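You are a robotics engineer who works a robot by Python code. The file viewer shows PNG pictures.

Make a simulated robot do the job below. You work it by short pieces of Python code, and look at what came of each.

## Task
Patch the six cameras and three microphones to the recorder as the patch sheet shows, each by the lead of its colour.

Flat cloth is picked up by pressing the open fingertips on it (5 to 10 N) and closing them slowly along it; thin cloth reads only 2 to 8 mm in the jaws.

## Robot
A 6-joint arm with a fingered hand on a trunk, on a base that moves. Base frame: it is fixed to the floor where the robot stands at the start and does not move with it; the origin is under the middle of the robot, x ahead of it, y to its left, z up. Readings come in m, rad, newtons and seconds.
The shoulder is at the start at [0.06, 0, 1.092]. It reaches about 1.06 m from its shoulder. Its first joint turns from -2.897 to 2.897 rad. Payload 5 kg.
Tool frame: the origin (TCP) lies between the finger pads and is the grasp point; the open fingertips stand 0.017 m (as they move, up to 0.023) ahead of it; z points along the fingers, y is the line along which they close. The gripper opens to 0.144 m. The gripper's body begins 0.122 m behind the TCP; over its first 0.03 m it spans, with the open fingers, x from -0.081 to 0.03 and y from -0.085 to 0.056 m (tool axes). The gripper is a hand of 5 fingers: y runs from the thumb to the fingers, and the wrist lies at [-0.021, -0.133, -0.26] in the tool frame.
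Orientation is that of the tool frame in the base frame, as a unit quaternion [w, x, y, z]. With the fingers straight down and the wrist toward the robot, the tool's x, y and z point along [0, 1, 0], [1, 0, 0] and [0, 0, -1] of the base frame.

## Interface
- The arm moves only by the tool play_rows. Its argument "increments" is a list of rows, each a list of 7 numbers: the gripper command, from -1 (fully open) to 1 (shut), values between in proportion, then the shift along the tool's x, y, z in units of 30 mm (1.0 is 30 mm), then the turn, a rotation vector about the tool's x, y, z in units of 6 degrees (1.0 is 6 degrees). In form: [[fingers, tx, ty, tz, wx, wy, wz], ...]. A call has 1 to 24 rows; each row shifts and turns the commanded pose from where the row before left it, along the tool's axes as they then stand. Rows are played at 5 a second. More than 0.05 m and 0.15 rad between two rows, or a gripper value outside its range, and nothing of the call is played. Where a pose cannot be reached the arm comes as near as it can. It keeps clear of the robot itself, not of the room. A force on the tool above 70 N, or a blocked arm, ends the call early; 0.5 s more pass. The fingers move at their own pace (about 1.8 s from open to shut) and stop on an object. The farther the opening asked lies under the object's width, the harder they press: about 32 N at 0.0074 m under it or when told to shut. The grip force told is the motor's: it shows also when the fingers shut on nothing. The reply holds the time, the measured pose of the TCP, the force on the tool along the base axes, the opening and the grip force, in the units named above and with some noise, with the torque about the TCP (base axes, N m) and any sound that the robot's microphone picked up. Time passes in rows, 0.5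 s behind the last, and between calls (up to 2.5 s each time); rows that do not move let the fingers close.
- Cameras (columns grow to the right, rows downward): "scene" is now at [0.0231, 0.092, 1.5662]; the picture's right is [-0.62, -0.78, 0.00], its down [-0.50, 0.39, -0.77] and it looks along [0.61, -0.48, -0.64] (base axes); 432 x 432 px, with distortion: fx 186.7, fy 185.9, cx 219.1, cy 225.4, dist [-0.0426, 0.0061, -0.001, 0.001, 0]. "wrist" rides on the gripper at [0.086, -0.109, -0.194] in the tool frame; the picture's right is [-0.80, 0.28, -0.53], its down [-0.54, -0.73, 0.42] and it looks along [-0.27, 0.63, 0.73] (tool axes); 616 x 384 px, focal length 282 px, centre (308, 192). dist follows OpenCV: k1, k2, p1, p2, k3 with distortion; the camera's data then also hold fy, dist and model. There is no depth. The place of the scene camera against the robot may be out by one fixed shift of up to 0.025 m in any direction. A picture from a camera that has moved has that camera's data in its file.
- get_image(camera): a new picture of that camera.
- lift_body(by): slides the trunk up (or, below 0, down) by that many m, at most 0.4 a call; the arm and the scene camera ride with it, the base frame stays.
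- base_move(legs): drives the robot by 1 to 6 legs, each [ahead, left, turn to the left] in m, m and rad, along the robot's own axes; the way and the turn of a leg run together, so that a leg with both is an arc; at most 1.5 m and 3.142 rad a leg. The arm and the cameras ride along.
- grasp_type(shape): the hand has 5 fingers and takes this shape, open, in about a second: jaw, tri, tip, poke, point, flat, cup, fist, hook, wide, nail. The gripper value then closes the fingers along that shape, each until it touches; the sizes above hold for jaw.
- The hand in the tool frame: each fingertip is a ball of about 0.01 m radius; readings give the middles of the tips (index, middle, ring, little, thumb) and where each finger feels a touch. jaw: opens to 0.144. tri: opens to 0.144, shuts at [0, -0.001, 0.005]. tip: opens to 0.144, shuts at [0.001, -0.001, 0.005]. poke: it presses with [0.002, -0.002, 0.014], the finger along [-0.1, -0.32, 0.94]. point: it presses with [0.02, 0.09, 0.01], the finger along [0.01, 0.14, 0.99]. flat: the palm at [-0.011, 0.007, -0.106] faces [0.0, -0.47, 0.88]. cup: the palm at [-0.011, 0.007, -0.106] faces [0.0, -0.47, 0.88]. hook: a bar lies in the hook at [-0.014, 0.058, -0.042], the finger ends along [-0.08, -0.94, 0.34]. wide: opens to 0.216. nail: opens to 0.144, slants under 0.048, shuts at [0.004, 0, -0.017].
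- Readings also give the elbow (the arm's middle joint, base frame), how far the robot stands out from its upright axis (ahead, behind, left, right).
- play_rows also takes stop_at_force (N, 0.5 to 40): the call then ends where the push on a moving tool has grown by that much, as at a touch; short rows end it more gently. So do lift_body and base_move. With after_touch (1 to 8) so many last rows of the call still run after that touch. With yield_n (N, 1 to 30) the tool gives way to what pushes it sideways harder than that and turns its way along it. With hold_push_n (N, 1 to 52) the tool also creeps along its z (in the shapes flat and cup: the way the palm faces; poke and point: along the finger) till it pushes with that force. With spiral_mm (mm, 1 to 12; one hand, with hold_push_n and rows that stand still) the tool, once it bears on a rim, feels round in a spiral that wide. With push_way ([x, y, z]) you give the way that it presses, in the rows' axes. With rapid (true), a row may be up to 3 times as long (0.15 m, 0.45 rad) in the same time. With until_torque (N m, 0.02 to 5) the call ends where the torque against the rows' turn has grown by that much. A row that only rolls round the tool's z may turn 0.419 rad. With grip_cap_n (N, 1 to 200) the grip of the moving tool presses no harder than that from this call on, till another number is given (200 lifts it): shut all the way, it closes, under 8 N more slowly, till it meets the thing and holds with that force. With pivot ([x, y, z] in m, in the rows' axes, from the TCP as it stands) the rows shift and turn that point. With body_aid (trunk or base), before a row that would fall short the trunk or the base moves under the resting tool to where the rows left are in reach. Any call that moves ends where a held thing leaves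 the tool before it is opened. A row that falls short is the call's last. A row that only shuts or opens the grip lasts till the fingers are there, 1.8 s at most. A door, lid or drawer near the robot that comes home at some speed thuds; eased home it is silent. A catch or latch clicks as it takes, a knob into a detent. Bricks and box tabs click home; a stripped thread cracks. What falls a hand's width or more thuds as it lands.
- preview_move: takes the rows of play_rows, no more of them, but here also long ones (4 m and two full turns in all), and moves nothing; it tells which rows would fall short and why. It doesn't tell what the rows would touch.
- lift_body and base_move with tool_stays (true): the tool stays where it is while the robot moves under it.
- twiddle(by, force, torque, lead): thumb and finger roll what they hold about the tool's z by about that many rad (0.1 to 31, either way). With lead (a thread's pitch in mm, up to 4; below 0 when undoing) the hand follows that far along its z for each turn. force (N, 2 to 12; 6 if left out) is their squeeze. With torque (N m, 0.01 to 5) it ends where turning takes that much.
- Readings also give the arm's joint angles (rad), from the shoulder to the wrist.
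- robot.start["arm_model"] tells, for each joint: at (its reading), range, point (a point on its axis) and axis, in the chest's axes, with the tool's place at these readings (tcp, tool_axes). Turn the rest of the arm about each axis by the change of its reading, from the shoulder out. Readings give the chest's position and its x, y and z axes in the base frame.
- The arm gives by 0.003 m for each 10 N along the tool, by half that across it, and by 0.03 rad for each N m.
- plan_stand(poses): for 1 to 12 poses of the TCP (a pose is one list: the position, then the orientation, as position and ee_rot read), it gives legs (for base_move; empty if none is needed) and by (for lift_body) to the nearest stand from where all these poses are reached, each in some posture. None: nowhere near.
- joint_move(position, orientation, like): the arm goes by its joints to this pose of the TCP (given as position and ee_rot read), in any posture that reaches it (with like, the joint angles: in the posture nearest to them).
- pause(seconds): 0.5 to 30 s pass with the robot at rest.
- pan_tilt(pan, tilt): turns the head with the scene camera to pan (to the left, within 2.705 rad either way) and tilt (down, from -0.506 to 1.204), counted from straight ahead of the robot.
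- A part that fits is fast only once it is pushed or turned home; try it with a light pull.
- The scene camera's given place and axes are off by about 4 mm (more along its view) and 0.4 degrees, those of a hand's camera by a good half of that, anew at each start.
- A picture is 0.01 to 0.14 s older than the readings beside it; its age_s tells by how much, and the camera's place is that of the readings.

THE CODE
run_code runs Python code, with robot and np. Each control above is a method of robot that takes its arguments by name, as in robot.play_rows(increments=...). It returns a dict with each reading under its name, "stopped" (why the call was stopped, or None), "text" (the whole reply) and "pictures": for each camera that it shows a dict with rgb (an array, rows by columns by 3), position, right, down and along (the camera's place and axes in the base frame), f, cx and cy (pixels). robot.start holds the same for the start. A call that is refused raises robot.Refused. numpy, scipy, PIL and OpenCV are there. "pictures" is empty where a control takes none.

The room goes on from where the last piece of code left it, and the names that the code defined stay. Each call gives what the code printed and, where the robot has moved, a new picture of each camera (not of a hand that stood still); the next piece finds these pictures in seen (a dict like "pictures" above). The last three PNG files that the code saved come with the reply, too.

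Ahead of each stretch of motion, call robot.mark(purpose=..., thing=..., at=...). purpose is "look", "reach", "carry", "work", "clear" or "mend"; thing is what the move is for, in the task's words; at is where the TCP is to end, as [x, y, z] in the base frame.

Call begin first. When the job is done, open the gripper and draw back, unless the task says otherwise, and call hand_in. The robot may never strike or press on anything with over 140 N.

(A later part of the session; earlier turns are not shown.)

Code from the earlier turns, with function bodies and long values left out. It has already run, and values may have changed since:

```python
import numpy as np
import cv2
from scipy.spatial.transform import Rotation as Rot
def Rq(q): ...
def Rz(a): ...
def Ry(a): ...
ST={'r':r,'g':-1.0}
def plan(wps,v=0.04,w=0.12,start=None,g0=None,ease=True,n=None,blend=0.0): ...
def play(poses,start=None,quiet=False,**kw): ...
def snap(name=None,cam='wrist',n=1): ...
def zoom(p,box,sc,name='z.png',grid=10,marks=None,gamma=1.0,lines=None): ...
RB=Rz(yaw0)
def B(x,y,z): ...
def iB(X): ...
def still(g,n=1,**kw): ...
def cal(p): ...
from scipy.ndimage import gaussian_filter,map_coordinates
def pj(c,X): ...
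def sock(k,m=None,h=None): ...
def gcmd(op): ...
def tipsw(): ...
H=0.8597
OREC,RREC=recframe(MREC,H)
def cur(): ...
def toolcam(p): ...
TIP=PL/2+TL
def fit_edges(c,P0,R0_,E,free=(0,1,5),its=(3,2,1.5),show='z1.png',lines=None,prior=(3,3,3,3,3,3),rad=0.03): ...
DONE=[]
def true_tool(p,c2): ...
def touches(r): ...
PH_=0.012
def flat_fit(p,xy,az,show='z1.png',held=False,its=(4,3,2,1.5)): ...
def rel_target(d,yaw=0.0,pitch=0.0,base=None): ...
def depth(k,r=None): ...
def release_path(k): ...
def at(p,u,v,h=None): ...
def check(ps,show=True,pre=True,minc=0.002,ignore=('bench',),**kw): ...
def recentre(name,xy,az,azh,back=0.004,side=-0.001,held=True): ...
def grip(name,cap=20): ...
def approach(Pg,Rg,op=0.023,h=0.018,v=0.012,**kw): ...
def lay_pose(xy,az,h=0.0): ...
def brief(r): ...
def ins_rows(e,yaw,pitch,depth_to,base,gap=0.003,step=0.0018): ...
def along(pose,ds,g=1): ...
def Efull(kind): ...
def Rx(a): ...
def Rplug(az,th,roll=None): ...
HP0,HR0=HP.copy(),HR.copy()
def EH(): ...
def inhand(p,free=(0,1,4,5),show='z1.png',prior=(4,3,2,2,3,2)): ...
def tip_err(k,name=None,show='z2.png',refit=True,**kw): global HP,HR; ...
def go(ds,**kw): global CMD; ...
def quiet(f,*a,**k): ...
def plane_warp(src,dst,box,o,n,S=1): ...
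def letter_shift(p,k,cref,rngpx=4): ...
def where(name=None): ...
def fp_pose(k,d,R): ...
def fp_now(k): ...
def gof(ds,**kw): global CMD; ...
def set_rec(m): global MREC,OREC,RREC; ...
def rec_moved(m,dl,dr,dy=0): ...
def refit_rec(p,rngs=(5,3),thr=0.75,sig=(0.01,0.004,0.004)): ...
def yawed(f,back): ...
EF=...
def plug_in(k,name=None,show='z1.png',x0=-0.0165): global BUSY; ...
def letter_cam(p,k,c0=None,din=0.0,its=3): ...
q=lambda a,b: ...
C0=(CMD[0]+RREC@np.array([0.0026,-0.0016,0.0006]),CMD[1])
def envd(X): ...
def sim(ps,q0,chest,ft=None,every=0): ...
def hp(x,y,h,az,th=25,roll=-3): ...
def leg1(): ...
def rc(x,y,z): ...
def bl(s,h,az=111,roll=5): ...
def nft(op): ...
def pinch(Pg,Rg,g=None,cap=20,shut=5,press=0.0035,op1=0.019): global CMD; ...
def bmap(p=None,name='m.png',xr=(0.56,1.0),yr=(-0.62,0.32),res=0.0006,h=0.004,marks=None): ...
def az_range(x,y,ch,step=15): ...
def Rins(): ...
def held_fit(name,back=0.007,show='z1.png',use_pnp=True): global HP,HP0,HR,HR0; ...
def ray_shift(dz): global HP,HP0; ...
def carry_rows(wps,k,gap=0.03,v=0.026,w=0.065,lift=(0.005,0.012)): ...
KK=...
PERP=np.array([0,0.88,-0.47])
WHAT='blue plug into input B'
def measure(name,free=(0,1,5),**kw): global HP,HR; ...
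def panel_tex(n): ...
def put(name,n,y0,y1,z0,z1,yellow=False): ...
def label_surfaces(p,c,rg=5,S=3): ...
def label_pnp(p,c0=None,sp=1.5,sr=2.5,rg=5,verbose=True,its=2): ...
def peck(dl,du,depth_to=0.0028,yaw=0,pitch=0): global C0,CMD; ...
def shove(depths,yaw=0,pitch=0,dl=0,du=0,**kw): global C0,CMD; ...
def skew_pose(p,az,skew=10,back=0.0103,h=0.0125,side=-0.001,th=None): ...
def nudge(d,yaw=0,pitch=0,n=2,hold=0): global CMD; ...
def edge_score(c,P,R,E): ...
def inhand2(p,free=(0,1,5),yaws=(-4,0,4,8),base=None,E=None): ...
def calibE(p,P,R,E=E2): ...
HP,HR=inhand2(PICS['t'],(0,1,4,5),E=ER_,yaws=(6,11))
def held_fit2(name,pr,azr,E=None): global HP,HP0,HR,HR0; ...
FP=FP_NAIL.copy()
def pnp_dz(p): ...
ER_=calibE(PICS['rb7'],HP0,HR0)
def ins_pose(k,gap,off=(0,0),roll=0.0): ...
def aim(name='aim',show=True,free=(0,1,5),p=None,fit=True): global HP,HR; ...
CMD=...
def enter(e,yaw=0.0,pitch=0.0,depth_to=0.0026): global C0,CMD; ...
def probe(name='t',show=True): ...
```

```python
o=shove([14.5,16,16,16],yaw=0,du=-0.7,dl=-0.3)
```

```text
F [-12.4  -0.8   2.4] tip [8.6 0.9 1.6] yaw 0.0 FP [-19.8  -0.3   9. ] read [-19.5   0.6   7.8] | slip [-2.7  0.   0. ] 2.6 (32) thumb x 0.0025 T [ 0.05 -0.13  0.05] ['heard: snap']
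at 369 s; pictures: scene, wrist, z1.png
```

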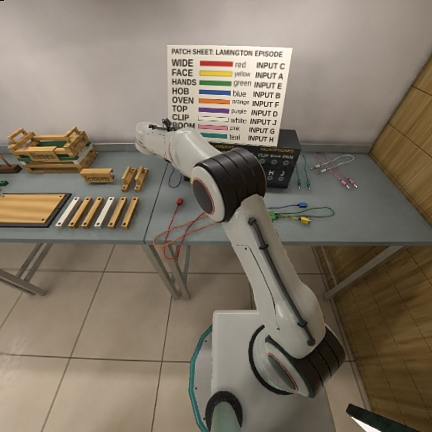

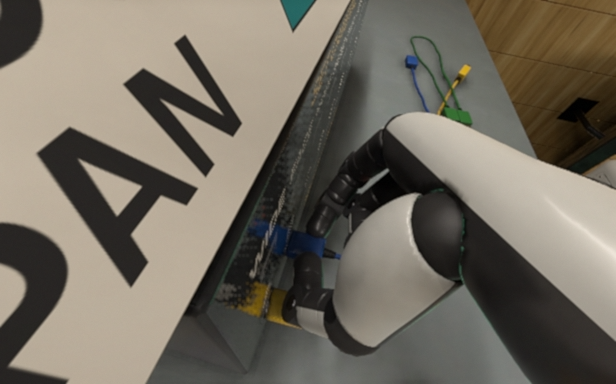

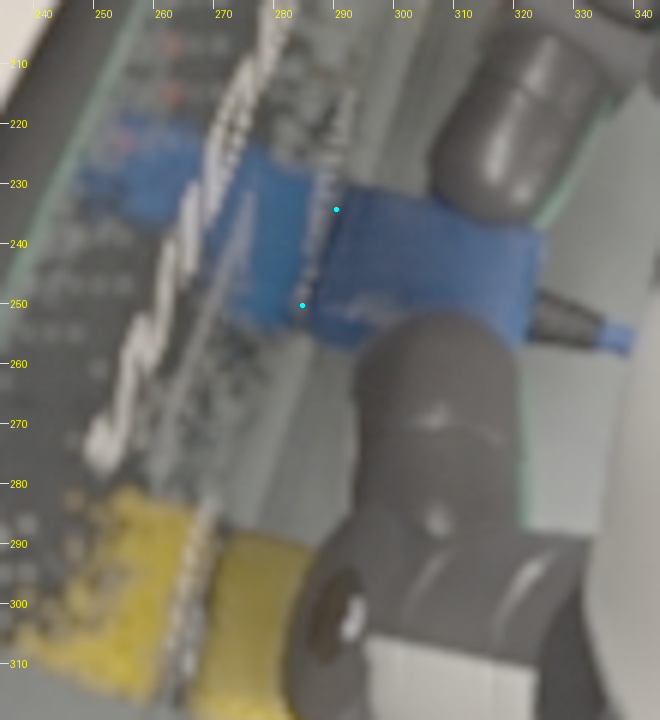

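```python
def let_go(pull=7.0):
    """unload to a light pull, read the force, open and lift"""
    global CMD
    a=RREC[:,0]
    d0=(CMD[0]-C0[0])@a*1000
    ps=[(C0[0]+a*d*1e-3,C0[1],1) for d in ((d0+pull)/2,pull,pull,pull)]
    robot.mark(purpose='work',thing=WHAT+': light pull',at=ps[-1][0].tolist())
    r=play(ps,start=CMD,quiet=True);CMD=ps[-1][:2]
    return probe(show=False)
def lift_off(up=0.012,back=0.008):
    a=RREC[:,0];P,R=CMD;g=gcmd(0.024)
    return [(P+a*0.001,R,g),(P+a*0.001+[0,0,0.002],R,g),(P-a*back*0.3+[0,0,up*0.6],R,g),(P-a*back+[0,0,up],R,g)]
o=let_go()
DONE.append('B')
```

```text
F [2.5 1.9 1.2] tip [ 8.5 -0.3  0.2] yaw -2.9 FP [-22.8  -0.9   7.6] read [-21.3   0.9   7.8] | slip [0.3 0.7 0. ] -0.5 (37) thumb x 0.0061 T [0.06 0.04 0.11] []
at 370 s; pictures: scene, wrist
```

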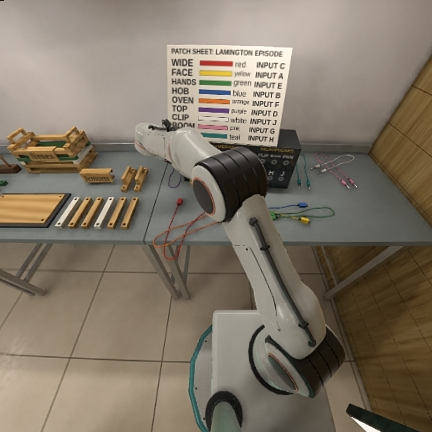

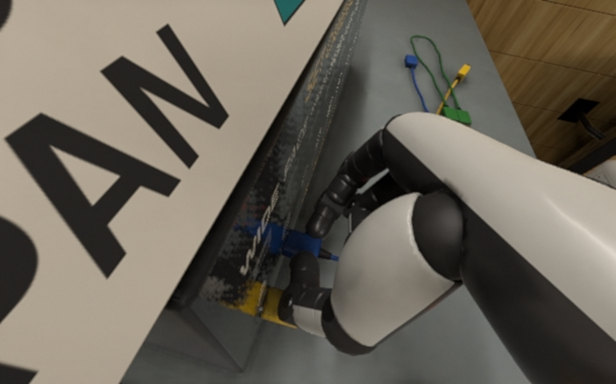

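```python
RGBS={}
def chroma(a):
    a=a.astype(np.float32)+8;return a/a.sum(-1,keepdims=True)-1/3
def find_plug(p,xy,az,rg=0.009,ra=25,show='z1.png',held=True,col=None):
    """coarse search by colour, then edges; plug lying flat"""
    c=cal(p);ch=cv2.GaussianBlur(chroma(p['rgb']),(0,0),0.6)
    if col is None:
        u=pj(c,B(xy[0],xy[1],H+0.009))[0];w=ch[int(u[1])-5:int(u[1])+6,int(u[0])-5:int(u[0])+6].reshape(-1,3);n=np.linalg.norm(w,axis=1);col=w[n>=np.percentile(n,70)].mean(0)
    m=np.clip(ch@col/(col@col),0,1)*(np.linalg.norm(ch-np.clip(ch@col/(col@col),0,2)[...,None]*col,axis=2)<0.35*np.linalg.norm(col))
    I=np.array([(x,y,5.75) for x in(-12,-6,0,6,12) for y in(-8,-3,3)]+[(12,8,5.75),(6,8,5.75)])*1e-3
    O=np.array([(x,-12.5,5.75) for x in(-12,-6,0,6,12)]+[(16.5,y,5.75) for y in(-8,-3,3,8)]+[(-16.5,y,5.75) for y in(-8,-5,5)])*1e-3
    best=[]
    for da in np.radians(np.arange(-ra,ra+1,5)):
        R=RB@Rz(az+da);g=np.arange(-rg,rg+1e-6,0.001);D=np.array([B(xy[0]+a,xy[1]+b,H+PH_/2) for a in g for b in g])
        def s(Q):
            uv=pj(c,(D[:,None]+Q@R.T).reshape(-1,3));return map_coordinates(m,[uv[:,1],uv[:,0]],order=1).reshape(len(D),-1).mean(1)
        v=s(I)-s(O);j=v.argmax();best.append((v[j],iB(D[j]),az+da))
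    v,P,a=max(best,key=lambda b:b[0]);print('coarse',round(v,2),np.round(P[:2],4),round(np.degrees(a)))
    return flat_fit(p,P[:2],a,show=show,held=held,its=(2.5,2,1.5))
def hover_pose(xy,az,h=0.016,th=None):
    P,R=skew_pose(xy,az,skew=3,back=0.006,h=0.0125,th=th);return P+[0,0,h],R
g=gcmd(0.03)
xy=(0.82,0.163);az=np.radians(-10);Ph,Rh=hover_pose(xy,az)
ps=lift_off()
ps+=plan([(ps[-1][0]+B(-0.035,0.02,0.022),ps[-1][1],g),(Ph+[0,0,0.03]+B(0.005,-0.01,0),Rh,g),(Ph,Rh,g)],v=0.022,w=0.07,start=ps[-1][:2],g0=ps[-1][2],blend=1.0)
if check(ps):
    robot.mark(purpose='clear',thing='blue lead in input B',at=ps[3][0].tolist())
    r=play(ps[:4],start=CMD);CMD=ps[3][:2]
    ctr=plug_in('B','B_in',x0=-0.015,show='z2.png')
    robot.mark(purpose='reach',thing='red lead',at=Ph.tolist())
    r=play(ps[4:],start=CMD);CMD=ps[-1][:2]
    p=snap('h',n=3);pr,azr=find_plug(p,xy,az)
    bmap()
```

```text
14 rows; ikerr 0.0 max dq 0.03 end q [-0.84  0.68  1.32 -1.24  1.85  2.27] {'bench': (0.019, 13), 'rec': (0.008, 1), 'sheet': (0.017, 0)}
t:372.2 | position:[0.9017, -0.2008, 0.9171] | ft_force:[0.0, 0.5, -0.1] | ft_torque:[0.04, -0.02, -0.01] | opening:0.0244 | finger_force:0.0 | joint angles:[-0.625, 0.682, 0.0, 1.189, -1.267, 1.805, 2.075] | stopped:  | []
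pnp 1 shift [ 2.2  0.3 -0. ] rot [ 0.8 -1.1 -0.6] rms 1.96 {'J': [-0.0, -2.8]}
plug centre [-14.2   2.7   0. ] [0.  0.4 0.1] {0: -0.04, 1: 0.15, 2: -0.2, 3: 0.09} FP [-28.2   1.1  20.3]
t:374.6 | position:[0.8287, -0.086, 0.8725] | ft_force:[0.9, 0.4, 0.0] | ft_torque:[-0.01, -0.01, 0.02] | opening:0.0296 | finger_force:0.0 | joint angles:[-0.838, 0.665, 0.0, 1.332, -1.237, 1.84, 2.272] | stopped:  | []
coarse 0.92 [0.816 0.164] -5
plug [0.8163 0.1633 0.8657] -9.6 {0: -0.02, 1: -0.06, 2: 0.3, 3: -0.19, 4: -0.27, 5: 0.02}
at 375 s; pictures: scene, wrist, z2.png, z1.png, m.png
```

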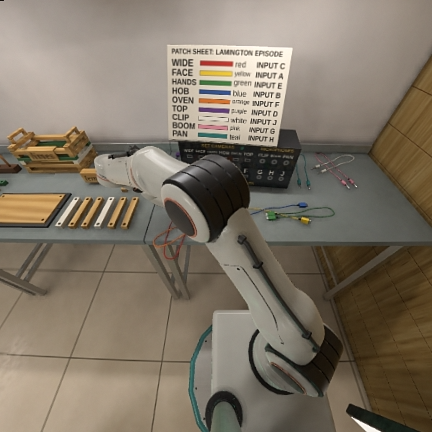

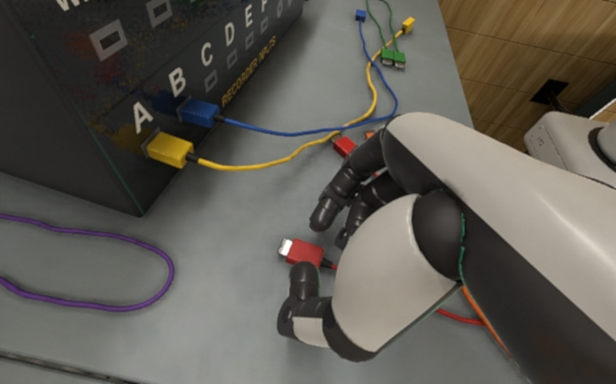

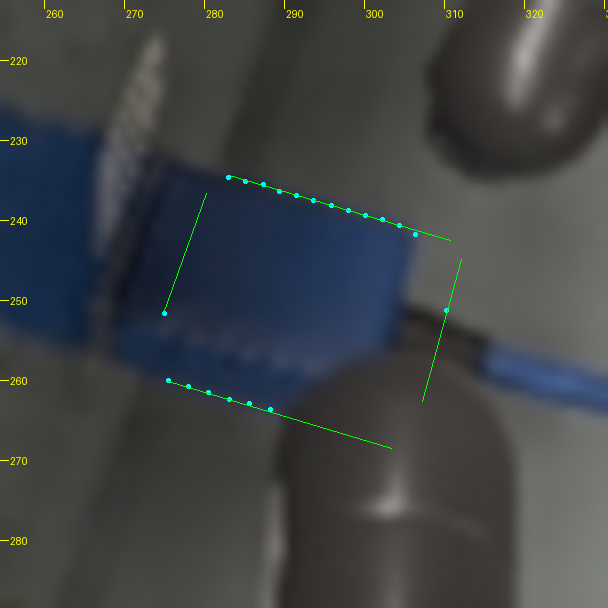

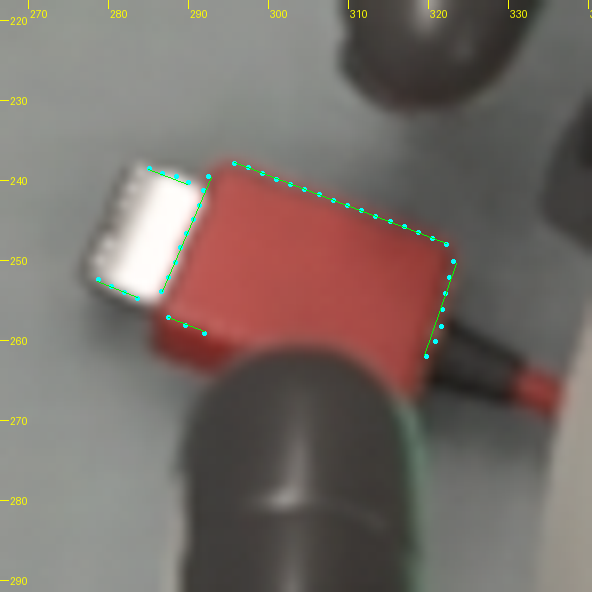

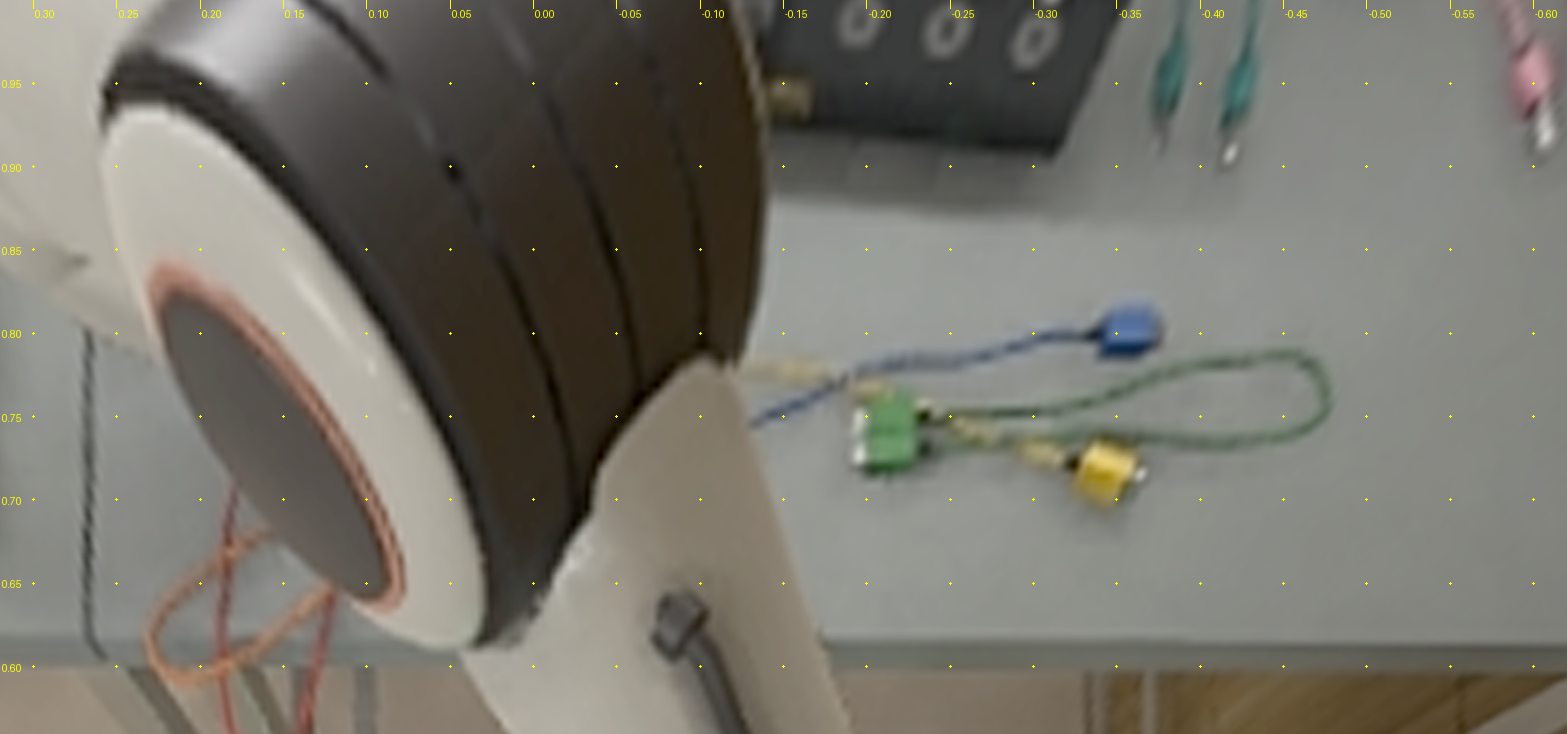

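```python
def rec_check(p,apply=0.0,sp=4):
    """shift of the camera that the labels ask for = minus the recorder's shift"""
    c=label_pnp(p,sp=sp,rg=7);return c
def depth_of(k,p,c,show=None,x0=-0.015):
    P_,R_,info=fit_edges(c,sock(k)+RREC[:,0]*x0,RREC,[EF[0],EF[2],EF[3]],free=(0,1,5),show=show,its=(3,2,1.5),prior=(6,)*6)
    print(k,'centre',np.round(RREC.T@(P_-sock(k))*1000,1),np.round(np.degrees(Rot.from_matrix(RREC.T@R_).as_rotvec()),1),info)
p=snap('h',n=8);c=rec_check(p)
depth_of('A',p,c);depth_of('B',p,c)
zoom(p,(120,80,240,180),8,'z2.png',gamma=0.6)
KK='C';WHAT='red lead to input C'
def take(pr,azr,name='g',use_pnp=True,th=None,back=0.006,skew=3):
    global ER_
    Pg,Rg=skew_pose(pr,azr,skew=skew,back=back,h=0.0125,th=th)
    robot.mark(purpose='reach',thing=WHAT,at=Pg.tolist())
    if not pinch(Pg,Rg,g=ST['g'],press=0.003): return False
    p=held_fit(name,back=back)
    if use_pnp:
        try: pnp_dz(p)
        except Exception as ex: print('no labels')
    ER_=calibE(p,HP0,HR0);return True
take(pr,azr)
```

```text
labels WIDE:0.97 A:0.99 B:0.98 C:0.98 D:0.94 E:0.90 F:0.97 REC:0.80 | shift [-0.7 -0.8 -1.4] rot [ 1.7 -0.9 -0.1]
A centre [-14.3   1.7   0. ] [ 0.   0.  -3.6] {0: 0.11, 1: 0.14, 2: -0.13}
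B centre [-15.4   0.3   0. ] [0.  0.  0.7] {0: -0.09, 1: 0.03, 2: 0.08}
t:378.7 | position:[0.8261, -0.0848, 0.8551] | ft_force:[0.4, 0.6, -0.5] | mean force:[-0.4, -0.23, 1.03] | ft_torque:[0.02, 0.04, 0.02] | opening:0.0162 | finger_force:8.7 | joint angles:[-0.841, 0.679, 0.0, 1.356, -1.218, 1.799, 2.316] | stopped:  | ['touch: [[0.0041, 0.0104, -0.0152], -, -, -, [0.0044, -0.0095, -0.0182]]']
touch world [[0.8102, 0.1526, 0.0106], None, None, None, [0.8116, 0.1724, 0.014]]
tips [0.009  0.0114] tool [0.0047, 0.0181, -0.0156] [0.0029, -0.017, -0.018]
held [ 7.23  0.85 -6.18] [0.  0.  2.4] {0: -0.18, 1: -0.15, 2: 0.42, 3: 0.43, 4: -0.35, 5: 0.07, 6: 0.01} finger mid [ 0.8 -1.   0.1]
pnp: plug too high by 0.45 tilt [-0.   0.   0.7]
at 379 s; pictures: scene, wrist, z2.png, z1.png
```

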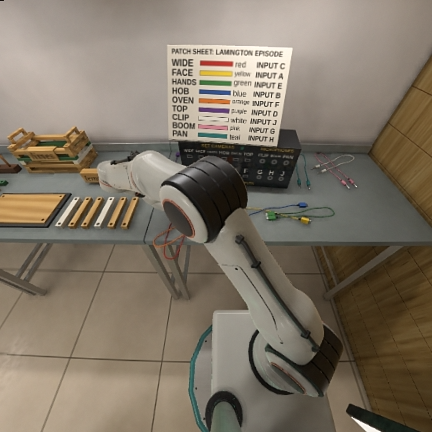

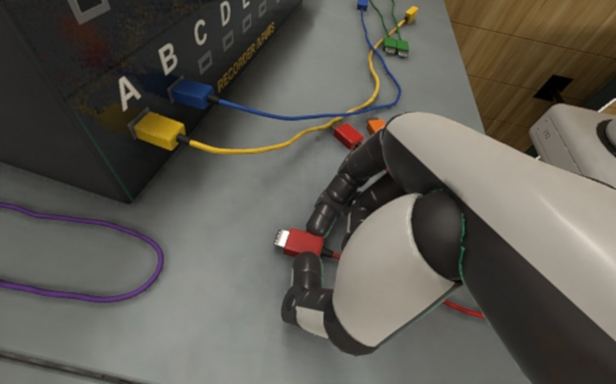

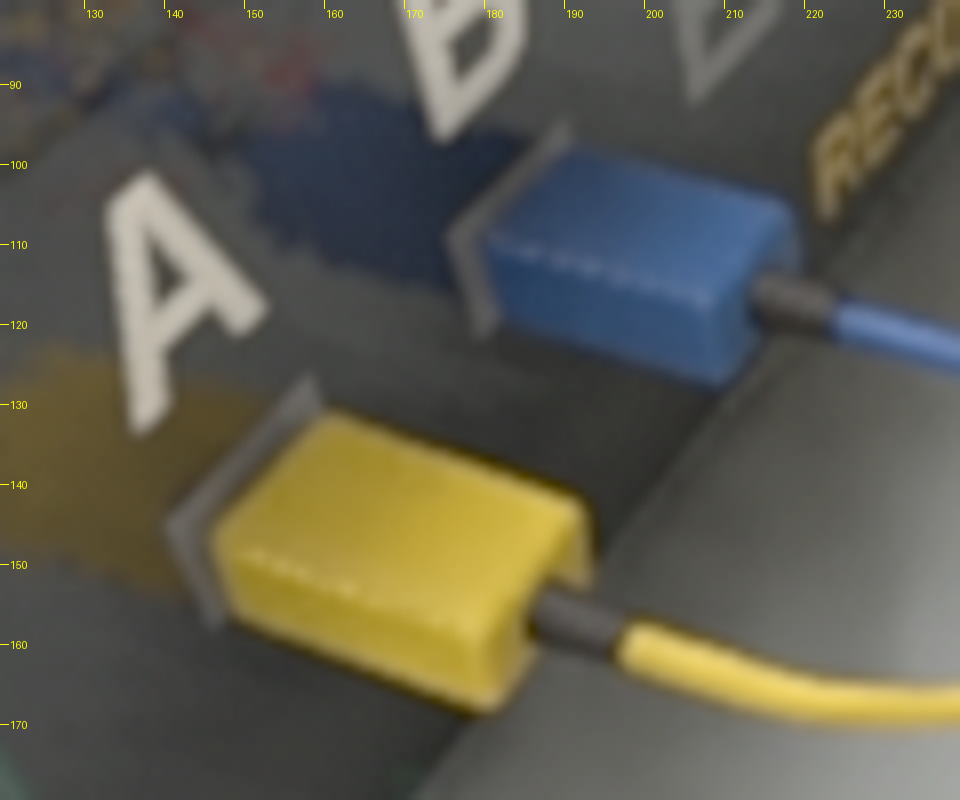

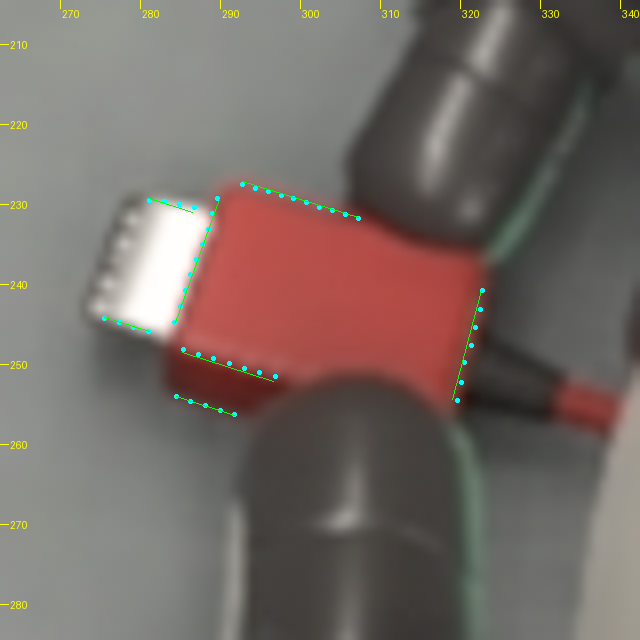

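```python
ps=[(CMD[0]-[0,0,0.0015],CMD[1],1)]*3
r=play(ps,start=CMD,grip_cap_n=20);CMD=ps[-1][:2];touches(r);print(tipsw()[:,2]-H,r['fingertips'][0],r['fingertips'][4]);print(r['text'])
```

```text
t:379.8 | position:[0.8264, -0.0848, 0.8549] | ft_force:[0.6, -1.2, 3.3] | mean force:[0.31, -0.31, 2.64] | ft_torque:[-0.06, 0.09, 0.0] | opening:0.0162 | finger_force:20.4 | joint angles:[-0.841, 0.681, 0.0, 1.356, -1.22, 1.799, 2.314] | stopped:  | ['touch: [[0.0015, 0.0126, -0.013], -, -, -, [0.0017, -0.0095, -0.0158]]']
touch world [[0.8089, 0.1508, 0.0072], None, None, None, [0.8105, 0.1728, 0.0105]]
[0.0104 0.0114] [0.0041, 0.0183, -0.0176] [0.0037, -0.0182, -0.0178]
t: 379.8
position: [0.8264, -0.0848, 0.8549]
ee_rot: [0.031, 0.954, -0.206, 0.215]
ft_force: [0.6, -1.2, 3.3]
mean force: [0.31, -0.31, 2.64]
ft_torque: [-0.06, 0.09, 0.0]
opening: 0.0162
finger_force: 20.4
shape: nail
fingertips: [[0.0041, 0.0183, -0.0176], [-0.0125, -0.0027, -0.0825], [-0.0359, -0.0063, -0.0927], [-0.0522, -0.0073, -0.0999], [0.0037, -0.0182, -0.0178]]
touch: [[0.0015, 0.0126, -0.013], -, -, -, [0.0017, -0.0095, -0.0158]]
joint angles: [-0.841, 0.681, 0.0, 1.356, -1.22, 1.799, 2.314]
elbow: [0.4277, -0.117, 1.2369]
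joints allow a turn about the tool's z of: [1.222, -2.443]
trunk travel left (down, up): [-0.394, 0.196]
robot x, y, heading: [0.1552, -0.2348, -0.295]
stands out: [0.621, 0.319, 0.542, 0.319]
chest position: [0.1573, -0.2293, 0.9849]
chest axes: [[0.9566, -0.2915, -0.0009], [0.2915, 0.9566, -0.0016], [0.0013, 0.0013, 1.0]]
head pan, tilt: [0.002, 0.901]
stops so far: 1
at 380 s; pictures: scene, wrist
```

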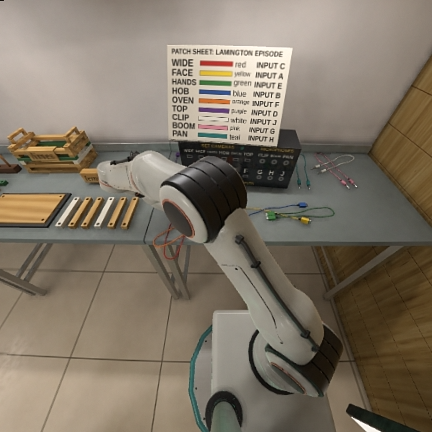

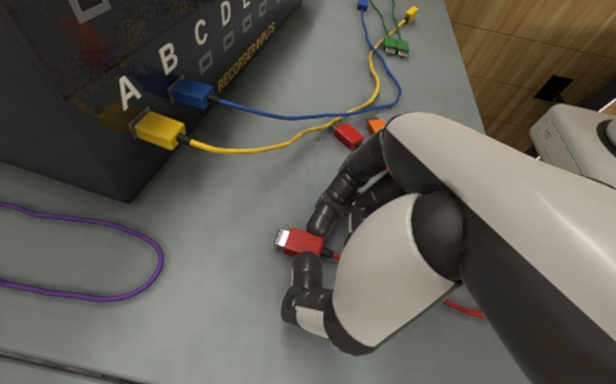

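```python
def seat(name='g',back=0.006,use_pnp=True):
    global ER_
    p=held_fit(name,back=back,show=None);dz=0
    if use_pnp:
        try: dz=pnp_dz(p)
        except Exception as ex: print('no labels')
    ray_shift(float(np.clip(dz*0.7,-0.0012,0.0012)) if use_pnp else -0.0006);ER_=calibE(p,HP0,HR0)
def to_socket(k,wps,gap=0.003,v=0.022,w=0.06,roll=1.0,off=(0,0),side=-0.006):
    Pi,Ri=ins_pose(k,gap,off=off,roll=roll);P0,R0=CMD
    ps=[(P0+[0,0,h],R0,1) for h in (0.005,0.012)]
    ps+=plan([(P0+[0,0,0.03],R0,1)]+[(P,Ri if R is None else R,1) for P,R in wps]+[(Pi-RREC[:,0]*0.022+RREC[:,1]*side+[0,0,0.010],Ri,1),(Pi-RREC[:,0]*0.008+[0,0,0.002],Ri,1)],v=v,w=w,start=ps[-1][:2],g0=1,blend=1.0)
    ps+=[(Pi-RREC[:,0]*0.003+[0,0,0.0003],Ri,1),(Pi,Ri,1)]
    return ps
def fpw(x,y,h,R): return B(x,y,H+h)-R@FP
seat()
Ri=ins_pose('C',0.003,roll=1)[1]
ps=to_socket('C',[(fpw(0.825,0.13,0.075,Ri),None),(fpw(0.865,0.055,0.085,Ri),None)])
if check(ps):
    robot.mark(purpose='carry',thing=WHAT,at=ps[-1][0].tolist())
    r=play(ps,start=CMD);CMD=ps[-1][:2]
    e,ang=aim()
```

```text
held [ 7.19  0.83 -6.  ] [ 0.  -0.   1.6] {0: -0.29, 1: -0.04, 2: 0.13, 3: 0.55, 4: -0.24, 5: 0.11, 6: 0.04} finger mid [ 0.5 -0.6  1. ]
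pnp: plug too high by 0.35 tilt [-0. -0. -0.]
held now [ 7.2  0.5 -6.2]
16 rows; ikerr 0.0 max dq 0.04 end q [-0.57  0.59  1.38 -1.22  1.65  2.15] {'bench': (0.003, 0), 'rec': (0.022, 15), 'sheet': (0.031, 15)}
t:383.4 | position:[0.8821, -0.2459, 0.9033] | ft_force:[0.1, 1.1, 1.2] | ft_torque:[0.04, -0.03, -0.01] | opening:0.0161 | finger_force:8.9 | joint angles:[-0.567, 0.585, 0.0, 1.375, -1.223, 1.653, 2.143] | stopped:  | ['touch: [[0.0033, 0.0106, -0.0158], -, -, -, [0.004, -0.0091, -0.0185]]']
in hand [ 0.2 -0.2  0. ] [ 0.  -2.2  0.4] {0: -0.04, 1: -0.15, 2: 0.12, 3: 0.27, 4: -0.06, 5: -0.15, 6: 0.08, 7: -0.2, 8: 0.09} score [43.9]
in hand [ 0.1 -0.2 -0. ] [-0.   0.  -0.7] {0: -0.03, 1: -0.13, 2: 0.3, 3: 0.24, 4: -0.01, 5: -0.22, 6: 0.1, 7: -0.22, 8: -0.14} score [42.7, 42.7]
tip [-4.3 -1.3  0.8] ang [ 1.   0.2 -0.8] | by reading [-3.  -0.3  0.5] | by cmd [-2.9 -0.4 -0. ] F [-0.3  1.1  1.2] op 0.0161 thumb x 0.0037
at 383 s; pictures: scene, wrist, z2.png
```

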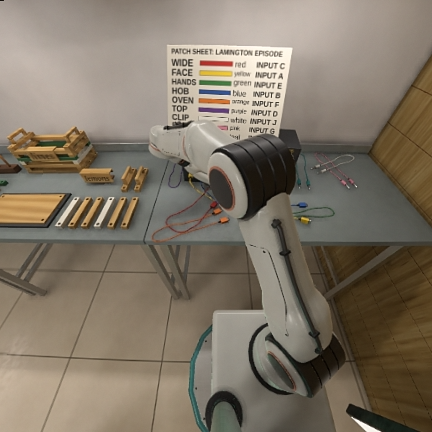

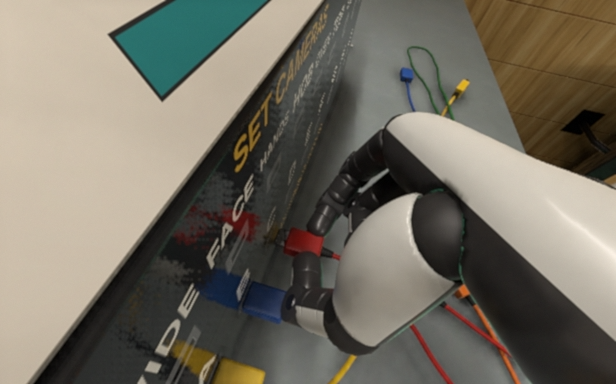

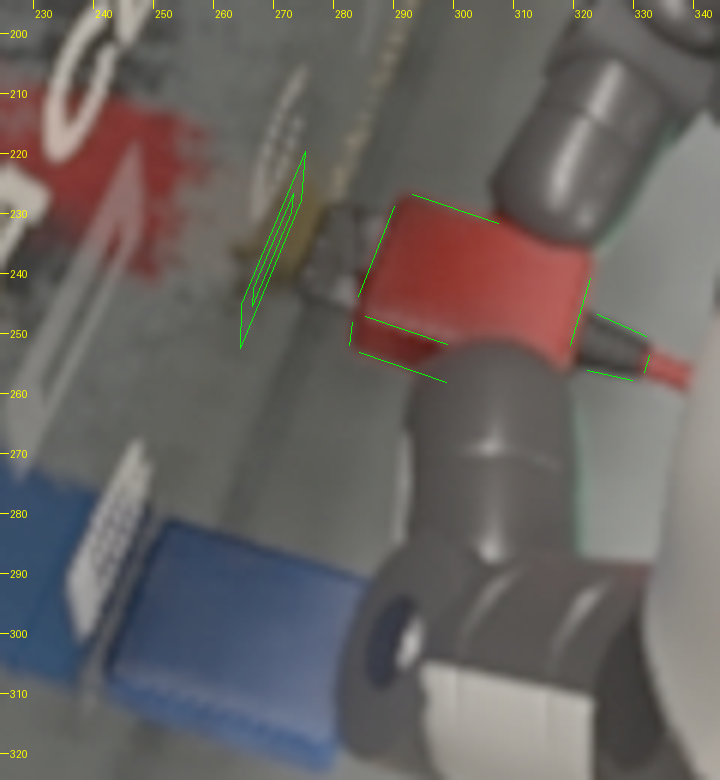

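```python
def nudge(d,yaw=0,pitch=0,n=2,hold=0,**kw):
    global CMD
    base=CMD;ps=[(*rel_target(np.array(d)*1e-3*f,np.radians(yaw)*f,np.radians(pitch)*f,base),1) for f in np.arange(1,n+1)/n]
    ps+=[ps[-1]]*hold
    r=play(ps,start=CMD,quiet=True,**kw);CMD=ps[-1][:2];print('grip',r['finger_force'],r['opening'],r['touch'] if 'touch' in r else '');return r
robot.mark(purpose='work',thing=WHAT,at=(CMD[0]+RREC[:,0]*0.012).tolist())
nudge([2.5,1.0,-0.2],yaw=0.3,n=2,hold=1,grip_cap_n=20)
e,ang=aim()
```

```text
grip 8.8 0.0161 [[0.004, 0.0109, -0.0154], None, None, None, [0.0043, -0.0094, -0.0184]]
in hand [ 0.2 -0.2  0. ] [ 0.  -2.6  0.6] {0: -0.02, 1: -0.12, 2: 0.03, 3: 0.22, 4: 0.05, 5: -0.11, 6: 0.04, 7: -0.2, 8: 0.09} score [45.6]
in hand [ 0.  -0.2  0. ] [-0.   0.  -0.7] {0: 0.0, 1: 0.02, 2: 0.19, 3: 0.21, 4: 0.07, 5: -0.21, 6: 0.06, 7: -0.23, 8: -0.25} score [43.4, 43.4]
tip [-2.4  0.1  1.7] ang [ 0.9  0.2 -0.2] | by reading [-1.5  1.7  1.3] | by cmd [-0.5  0.6 -0.2] F [-0.3  1.2  0. ] op 0.0161 thumb x 0.0037
at 384 s; pictures: scene, wrist, z2.png
```

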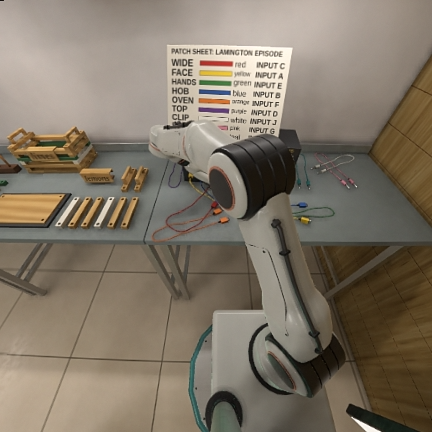

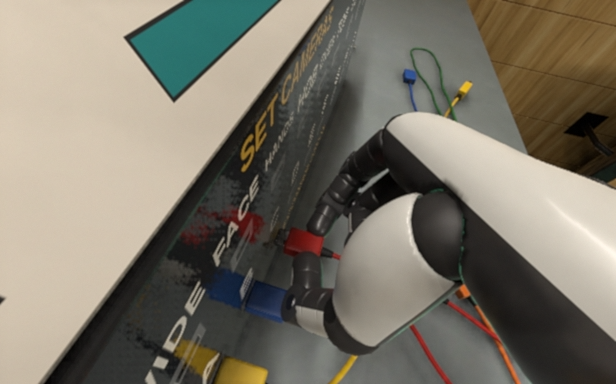

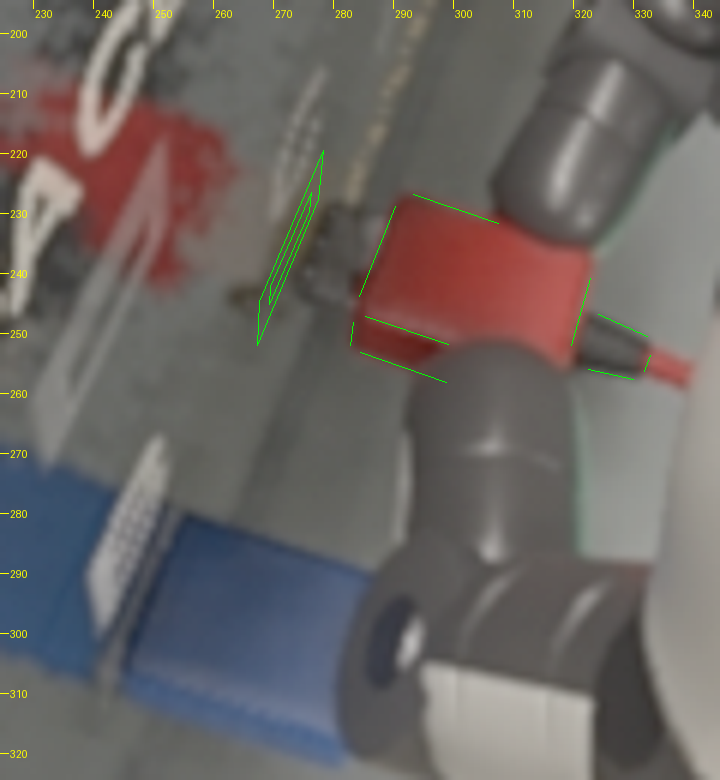

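```python
o=enter(np.array([-0.0022,0.0002,0.0017]));print(ST['r']['finger_force'],ST['r']['touch'])
```

```text
F [-3.4 -0.5  1.9] tip [0.1 1.7 0.6] yaw 2.9 FP [-29.4  -0.4   6.9] read [-28.9   1.    6.8] | slip [-0.6  0.4 -0. ] 2.9 (42) thumb x 0.0028 T [0.07 0.02 0.06] [] 
20.0 [[0.0006, 0.0109, -0.0133], None, None, None, [0.0009, -0.0139, -0.015]]
at 386 s; pictures: scene, wrist, z1.png
```

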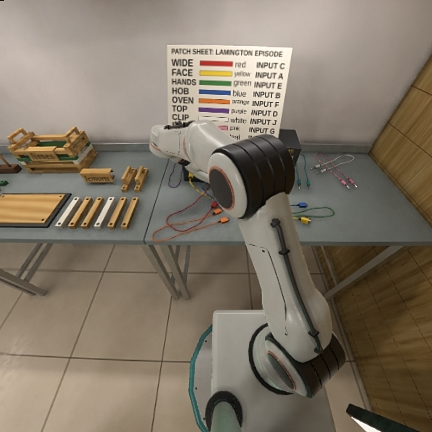

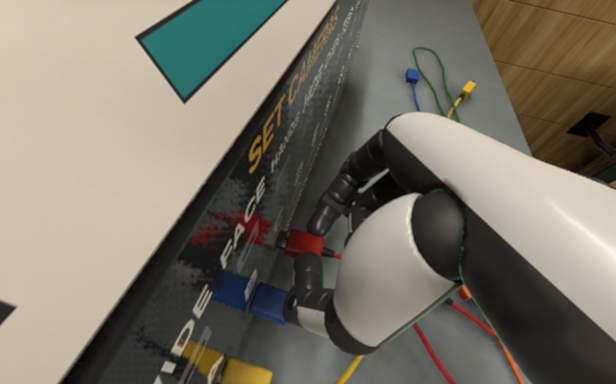

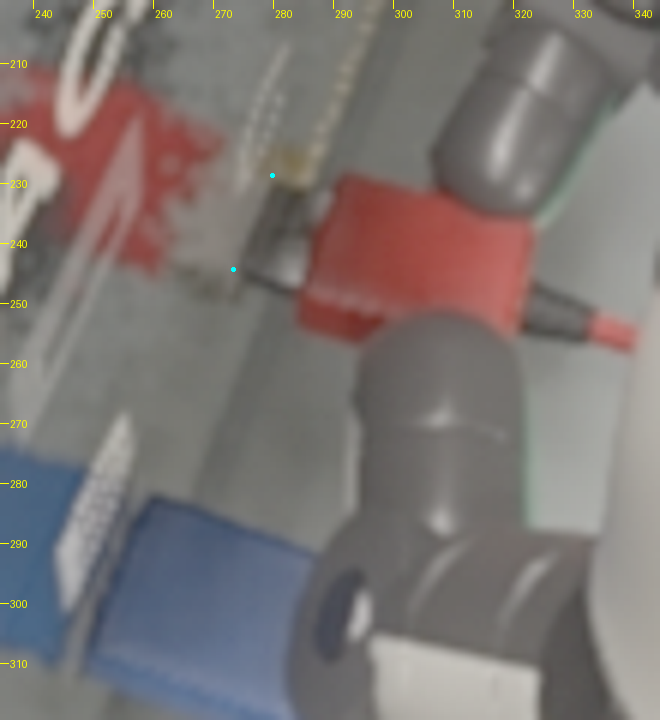

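```python
def rel_target(d,yaw=0.0,pitch=0.0,base=None,roll=0.0):
    P,R=base or cur();tip=P+R@(HP+HR[:,0]*TIP);Q=RREC@Rz(yaw)@Ry(pitch)@Rx(roll)@RREC.T
    return tip+RREC@np.array(d)-Q@(tip-P),Q@R
def nudge(d,yaw=0,pitch=0,roll=0,n=2,hold=0,**kw):
    global CMD
    base=CMD;ps=[(*rel_target(np.array(d)*1e-3*f,np.radians(yaw)*f,np.radians(pitch)*f,base,np.radians(roll)*f),1) for f in np.arange(1,n+1)/n]
    ps+=[ps[-1]]*hold
    r=play(ps,start=CMD,quiet=True,**kw);CMD=ps[-1][:2];print('grip',r['finger_force'],r['opening'],r['touch'] if 'touch' in r else '');return r
robot.mark(purpose='mend',thing=WHAT,at=(CMD[0]-RREC[:,0]*0.003).tolist())
nudge([-3.8,-0.6,0.0],roll=2.2,n=2,hold=2)
e,ang=aim()
```

```text
grip 8.8 0.0158 [[0.0044, 0.0096, -0.0157], None, None, None, [0.003, -0.0105, -0.0176]]
in hand [0.3 0.2 0. ] [ 0.  -1.2 -0.4] {0: -0.03, 1: 0.16, 2: 0.08, 3: 0.32, 4: 0.02, 5: -0.1, 6: 0.09, 7: -0.37, 8: -0.19} score [40.6]
in hand [ 0.2  0.2 -0. ] [-0.  0. -1.] {0: -0.02, 1: 0.17, 2: 0.08, 3: 0.32, 4: 0.0, 5: -0.14, 6: 0.12, 7: -0.37, 8: -0.32} score [40.2, 40.2]
tip [-1.  -0.6 -1. ] ang [ 3.1  0.1 -0.6] | by reading [-0.4  0.1 -1.5] | by cmd [ 0.7  0.  -1.9] F [0.1 0.2 0.2] op 0.0158 thumb x 0.0045
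at 387 s; pictures: scene, wrist, z2.png
```

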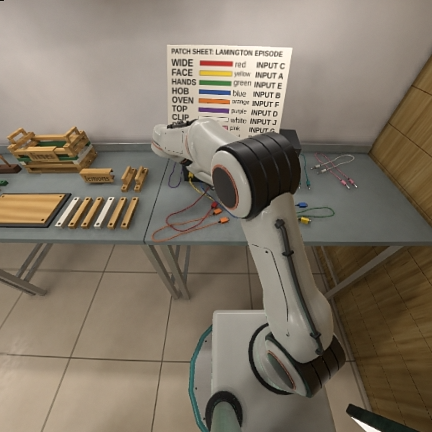

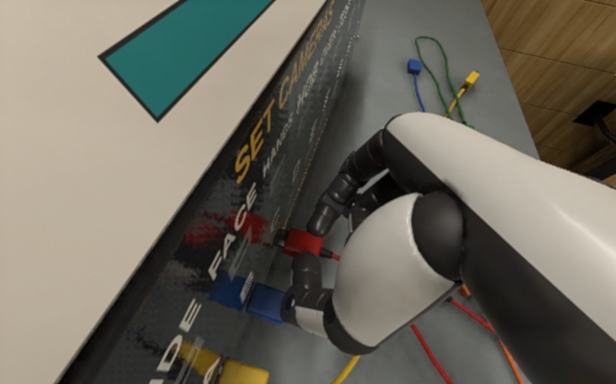

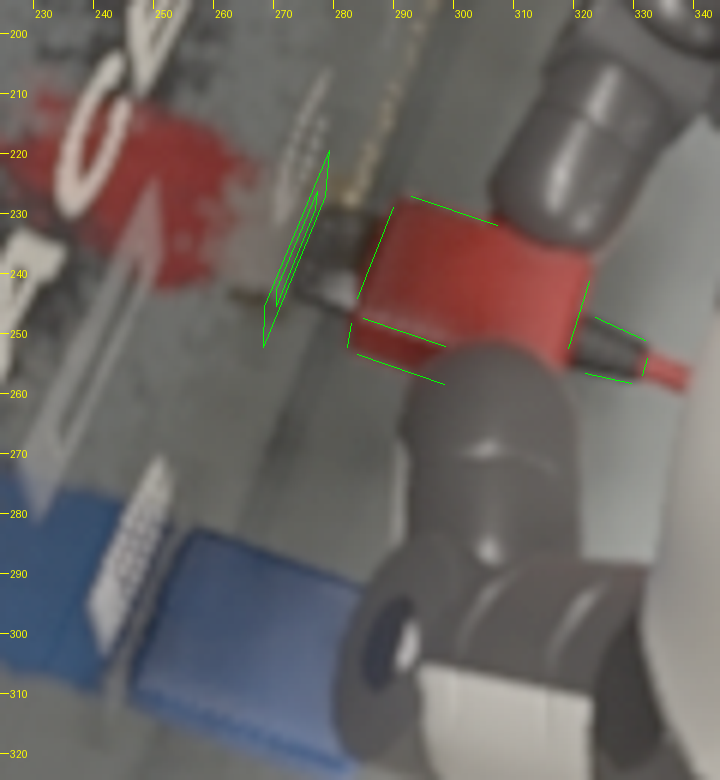

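```python
o=enter(np.array([-0.001,-0.0004,-0.0011]));print(ST['r']['finger_force'],ST['r']['touch'])
```

```text
F [-2.5 -0.1  0.1] tip [1.5 1.5 1.6] yaw 1.5 FP [-28.2  -0.9   7.8] read [-28.    0.4   8.8] | slip [-0.7  0.7  0. ] 2.2 (39) thumb x 0.0033 T [-0.   -0.07  0.  ] [] 
19.8 [[0.0004, 0.0109, -0.0119], None, None, None, [0.0021, -0.0106, -0.0129]]
at 389 s; pictures: scene, wrist, z1.png
```

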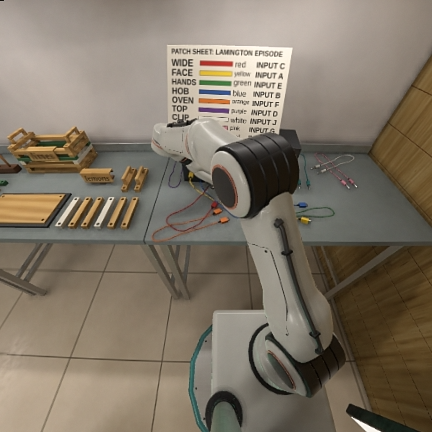

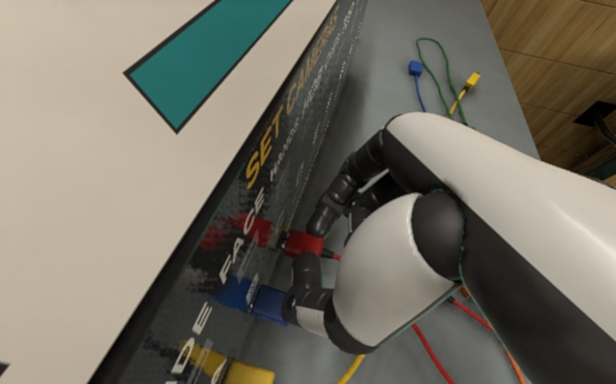

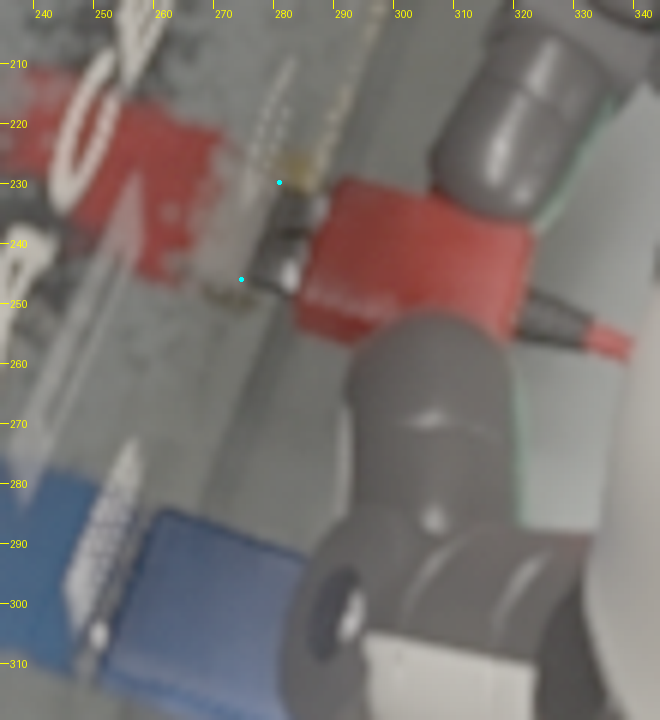

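```python
o=shove([4,5.5,7,7,7],yaw=-1.3,du=-0.5,dl=0.0)
if o['e'][0]>2.0 and abs(o['e'][1:]@PERP[1:])<1.3:
    o=shove([8.7,10.4,12,13.5,15,15,15],yaw=-2.2,du=-0.6,dl=-0.6)
```

```text
F [-10.5  -1.8   2. ] tip [2.3 1.2 1. ] yaw 1.7 FP [-26.2  -1.2   7.1] read [-25.1   0.4   6.9] | slip [-1.8  0.6  0. ] 3.3 (38) thumb x 0.0021 T [ 0.06 -0.08  0.04] [] 
F [-11.6  -1.9   1.7] tip [3.  1.4 1.6] yaw 0.8 FP [-19.   -0.3   7.6] read [-18.1   0.5   7.3] | slip [-8.6  0.   0. ] 5.0 (27) thumb x 0.002 T [ 0.06 -0.12  0.01] []
at 391 s; pictures: scene, wrist, z1.png
```

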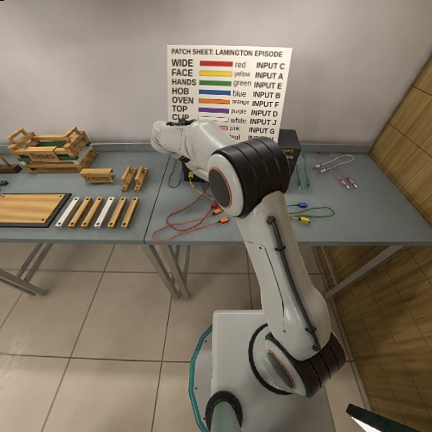

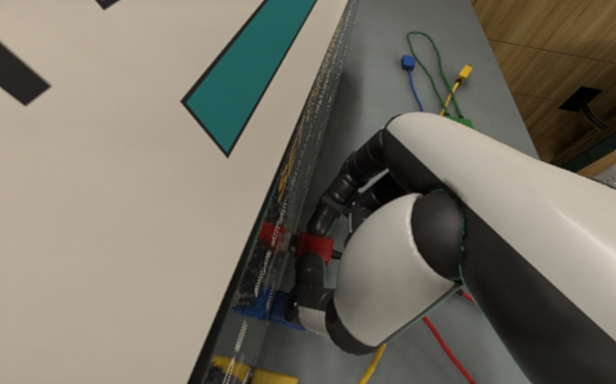

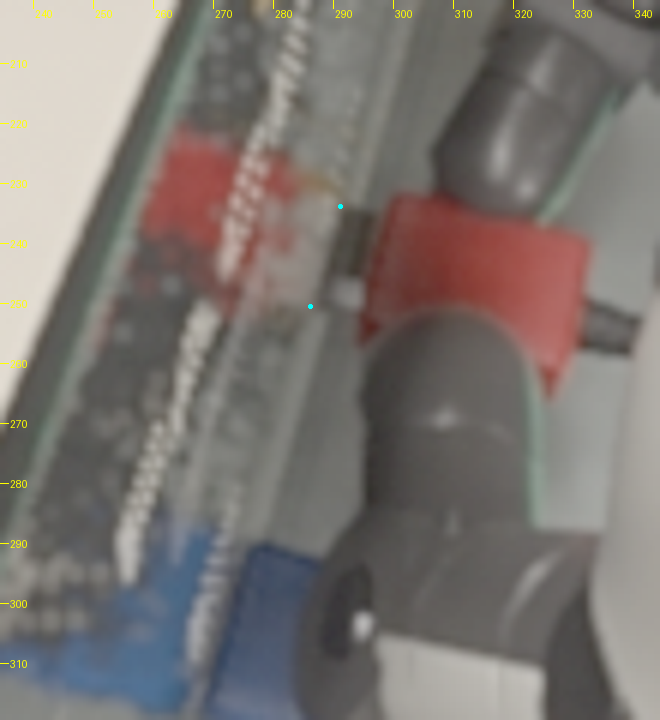

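```python
print(ST['r']['finger_force'],ST['r']['opening'],ST['r']['touch'])
o=shove([13,11,10.5],yaw=0,du=0,dl=0)
r=still(1.0,3,grip_cap_n=30);print(r['touch'],r['fingertips'][0],r['fingertips'][4]);o=probe()
```

```text
19.7 0.0157 [[-0.0008, 0.0105, -0.0101], None, None, None, [-0.001, -0.0118, -0.014]]
F [-2.4 -1.2  1.8] tip [2.8 1.5 1.3] yaw -0.4 FP [-19.8   0.3   7.3] read [-19.3   2.1   7. ] | slip [-7.9  0.1  0. ] 3.6 (25) thumb x 0.0032 T [ 0.03 -0.05  0.07] [] 
t:392.7 | position:[0.8954, -0.2483, 0.9034] | ft_force:[-1.8, 2.1, 1.4] | mean force:[-2.44, 1.26, 1.64] | ft_torque:[0.0, -0.09, 0.06] | opening:0.0144 | finger_force:29.6 | joint angles:[-0.548, 0.623, 0.0, 1.304, -1.194, 1.669, 2.149] | stopped:  | ['touch: [[-0.0001, 0.01, -0.0108], -, -, -, [0.001, -0.0124, -0.0119]]']
[[-0.0001, 0.01, -0.0108], None, None, None, [0.001, -0.0124, -0.0119]] [0.0034, 0.017, -0.0155] [0.0052, -0.0177, -0.0178]
F [-2.7  0.2  1.6] tip [2.8 1.2 1. ] yaw -2.8 FP [-20.6   0.8   7.1] read [-19.5   2.4   5.9] | slip [-7.1  0.3  0. ] 1.1 (27) thumb x 0.0052 T [ 0.04 -0.08  0.06] []
at 393 s; pictures: scene, wrist, z1.png
```

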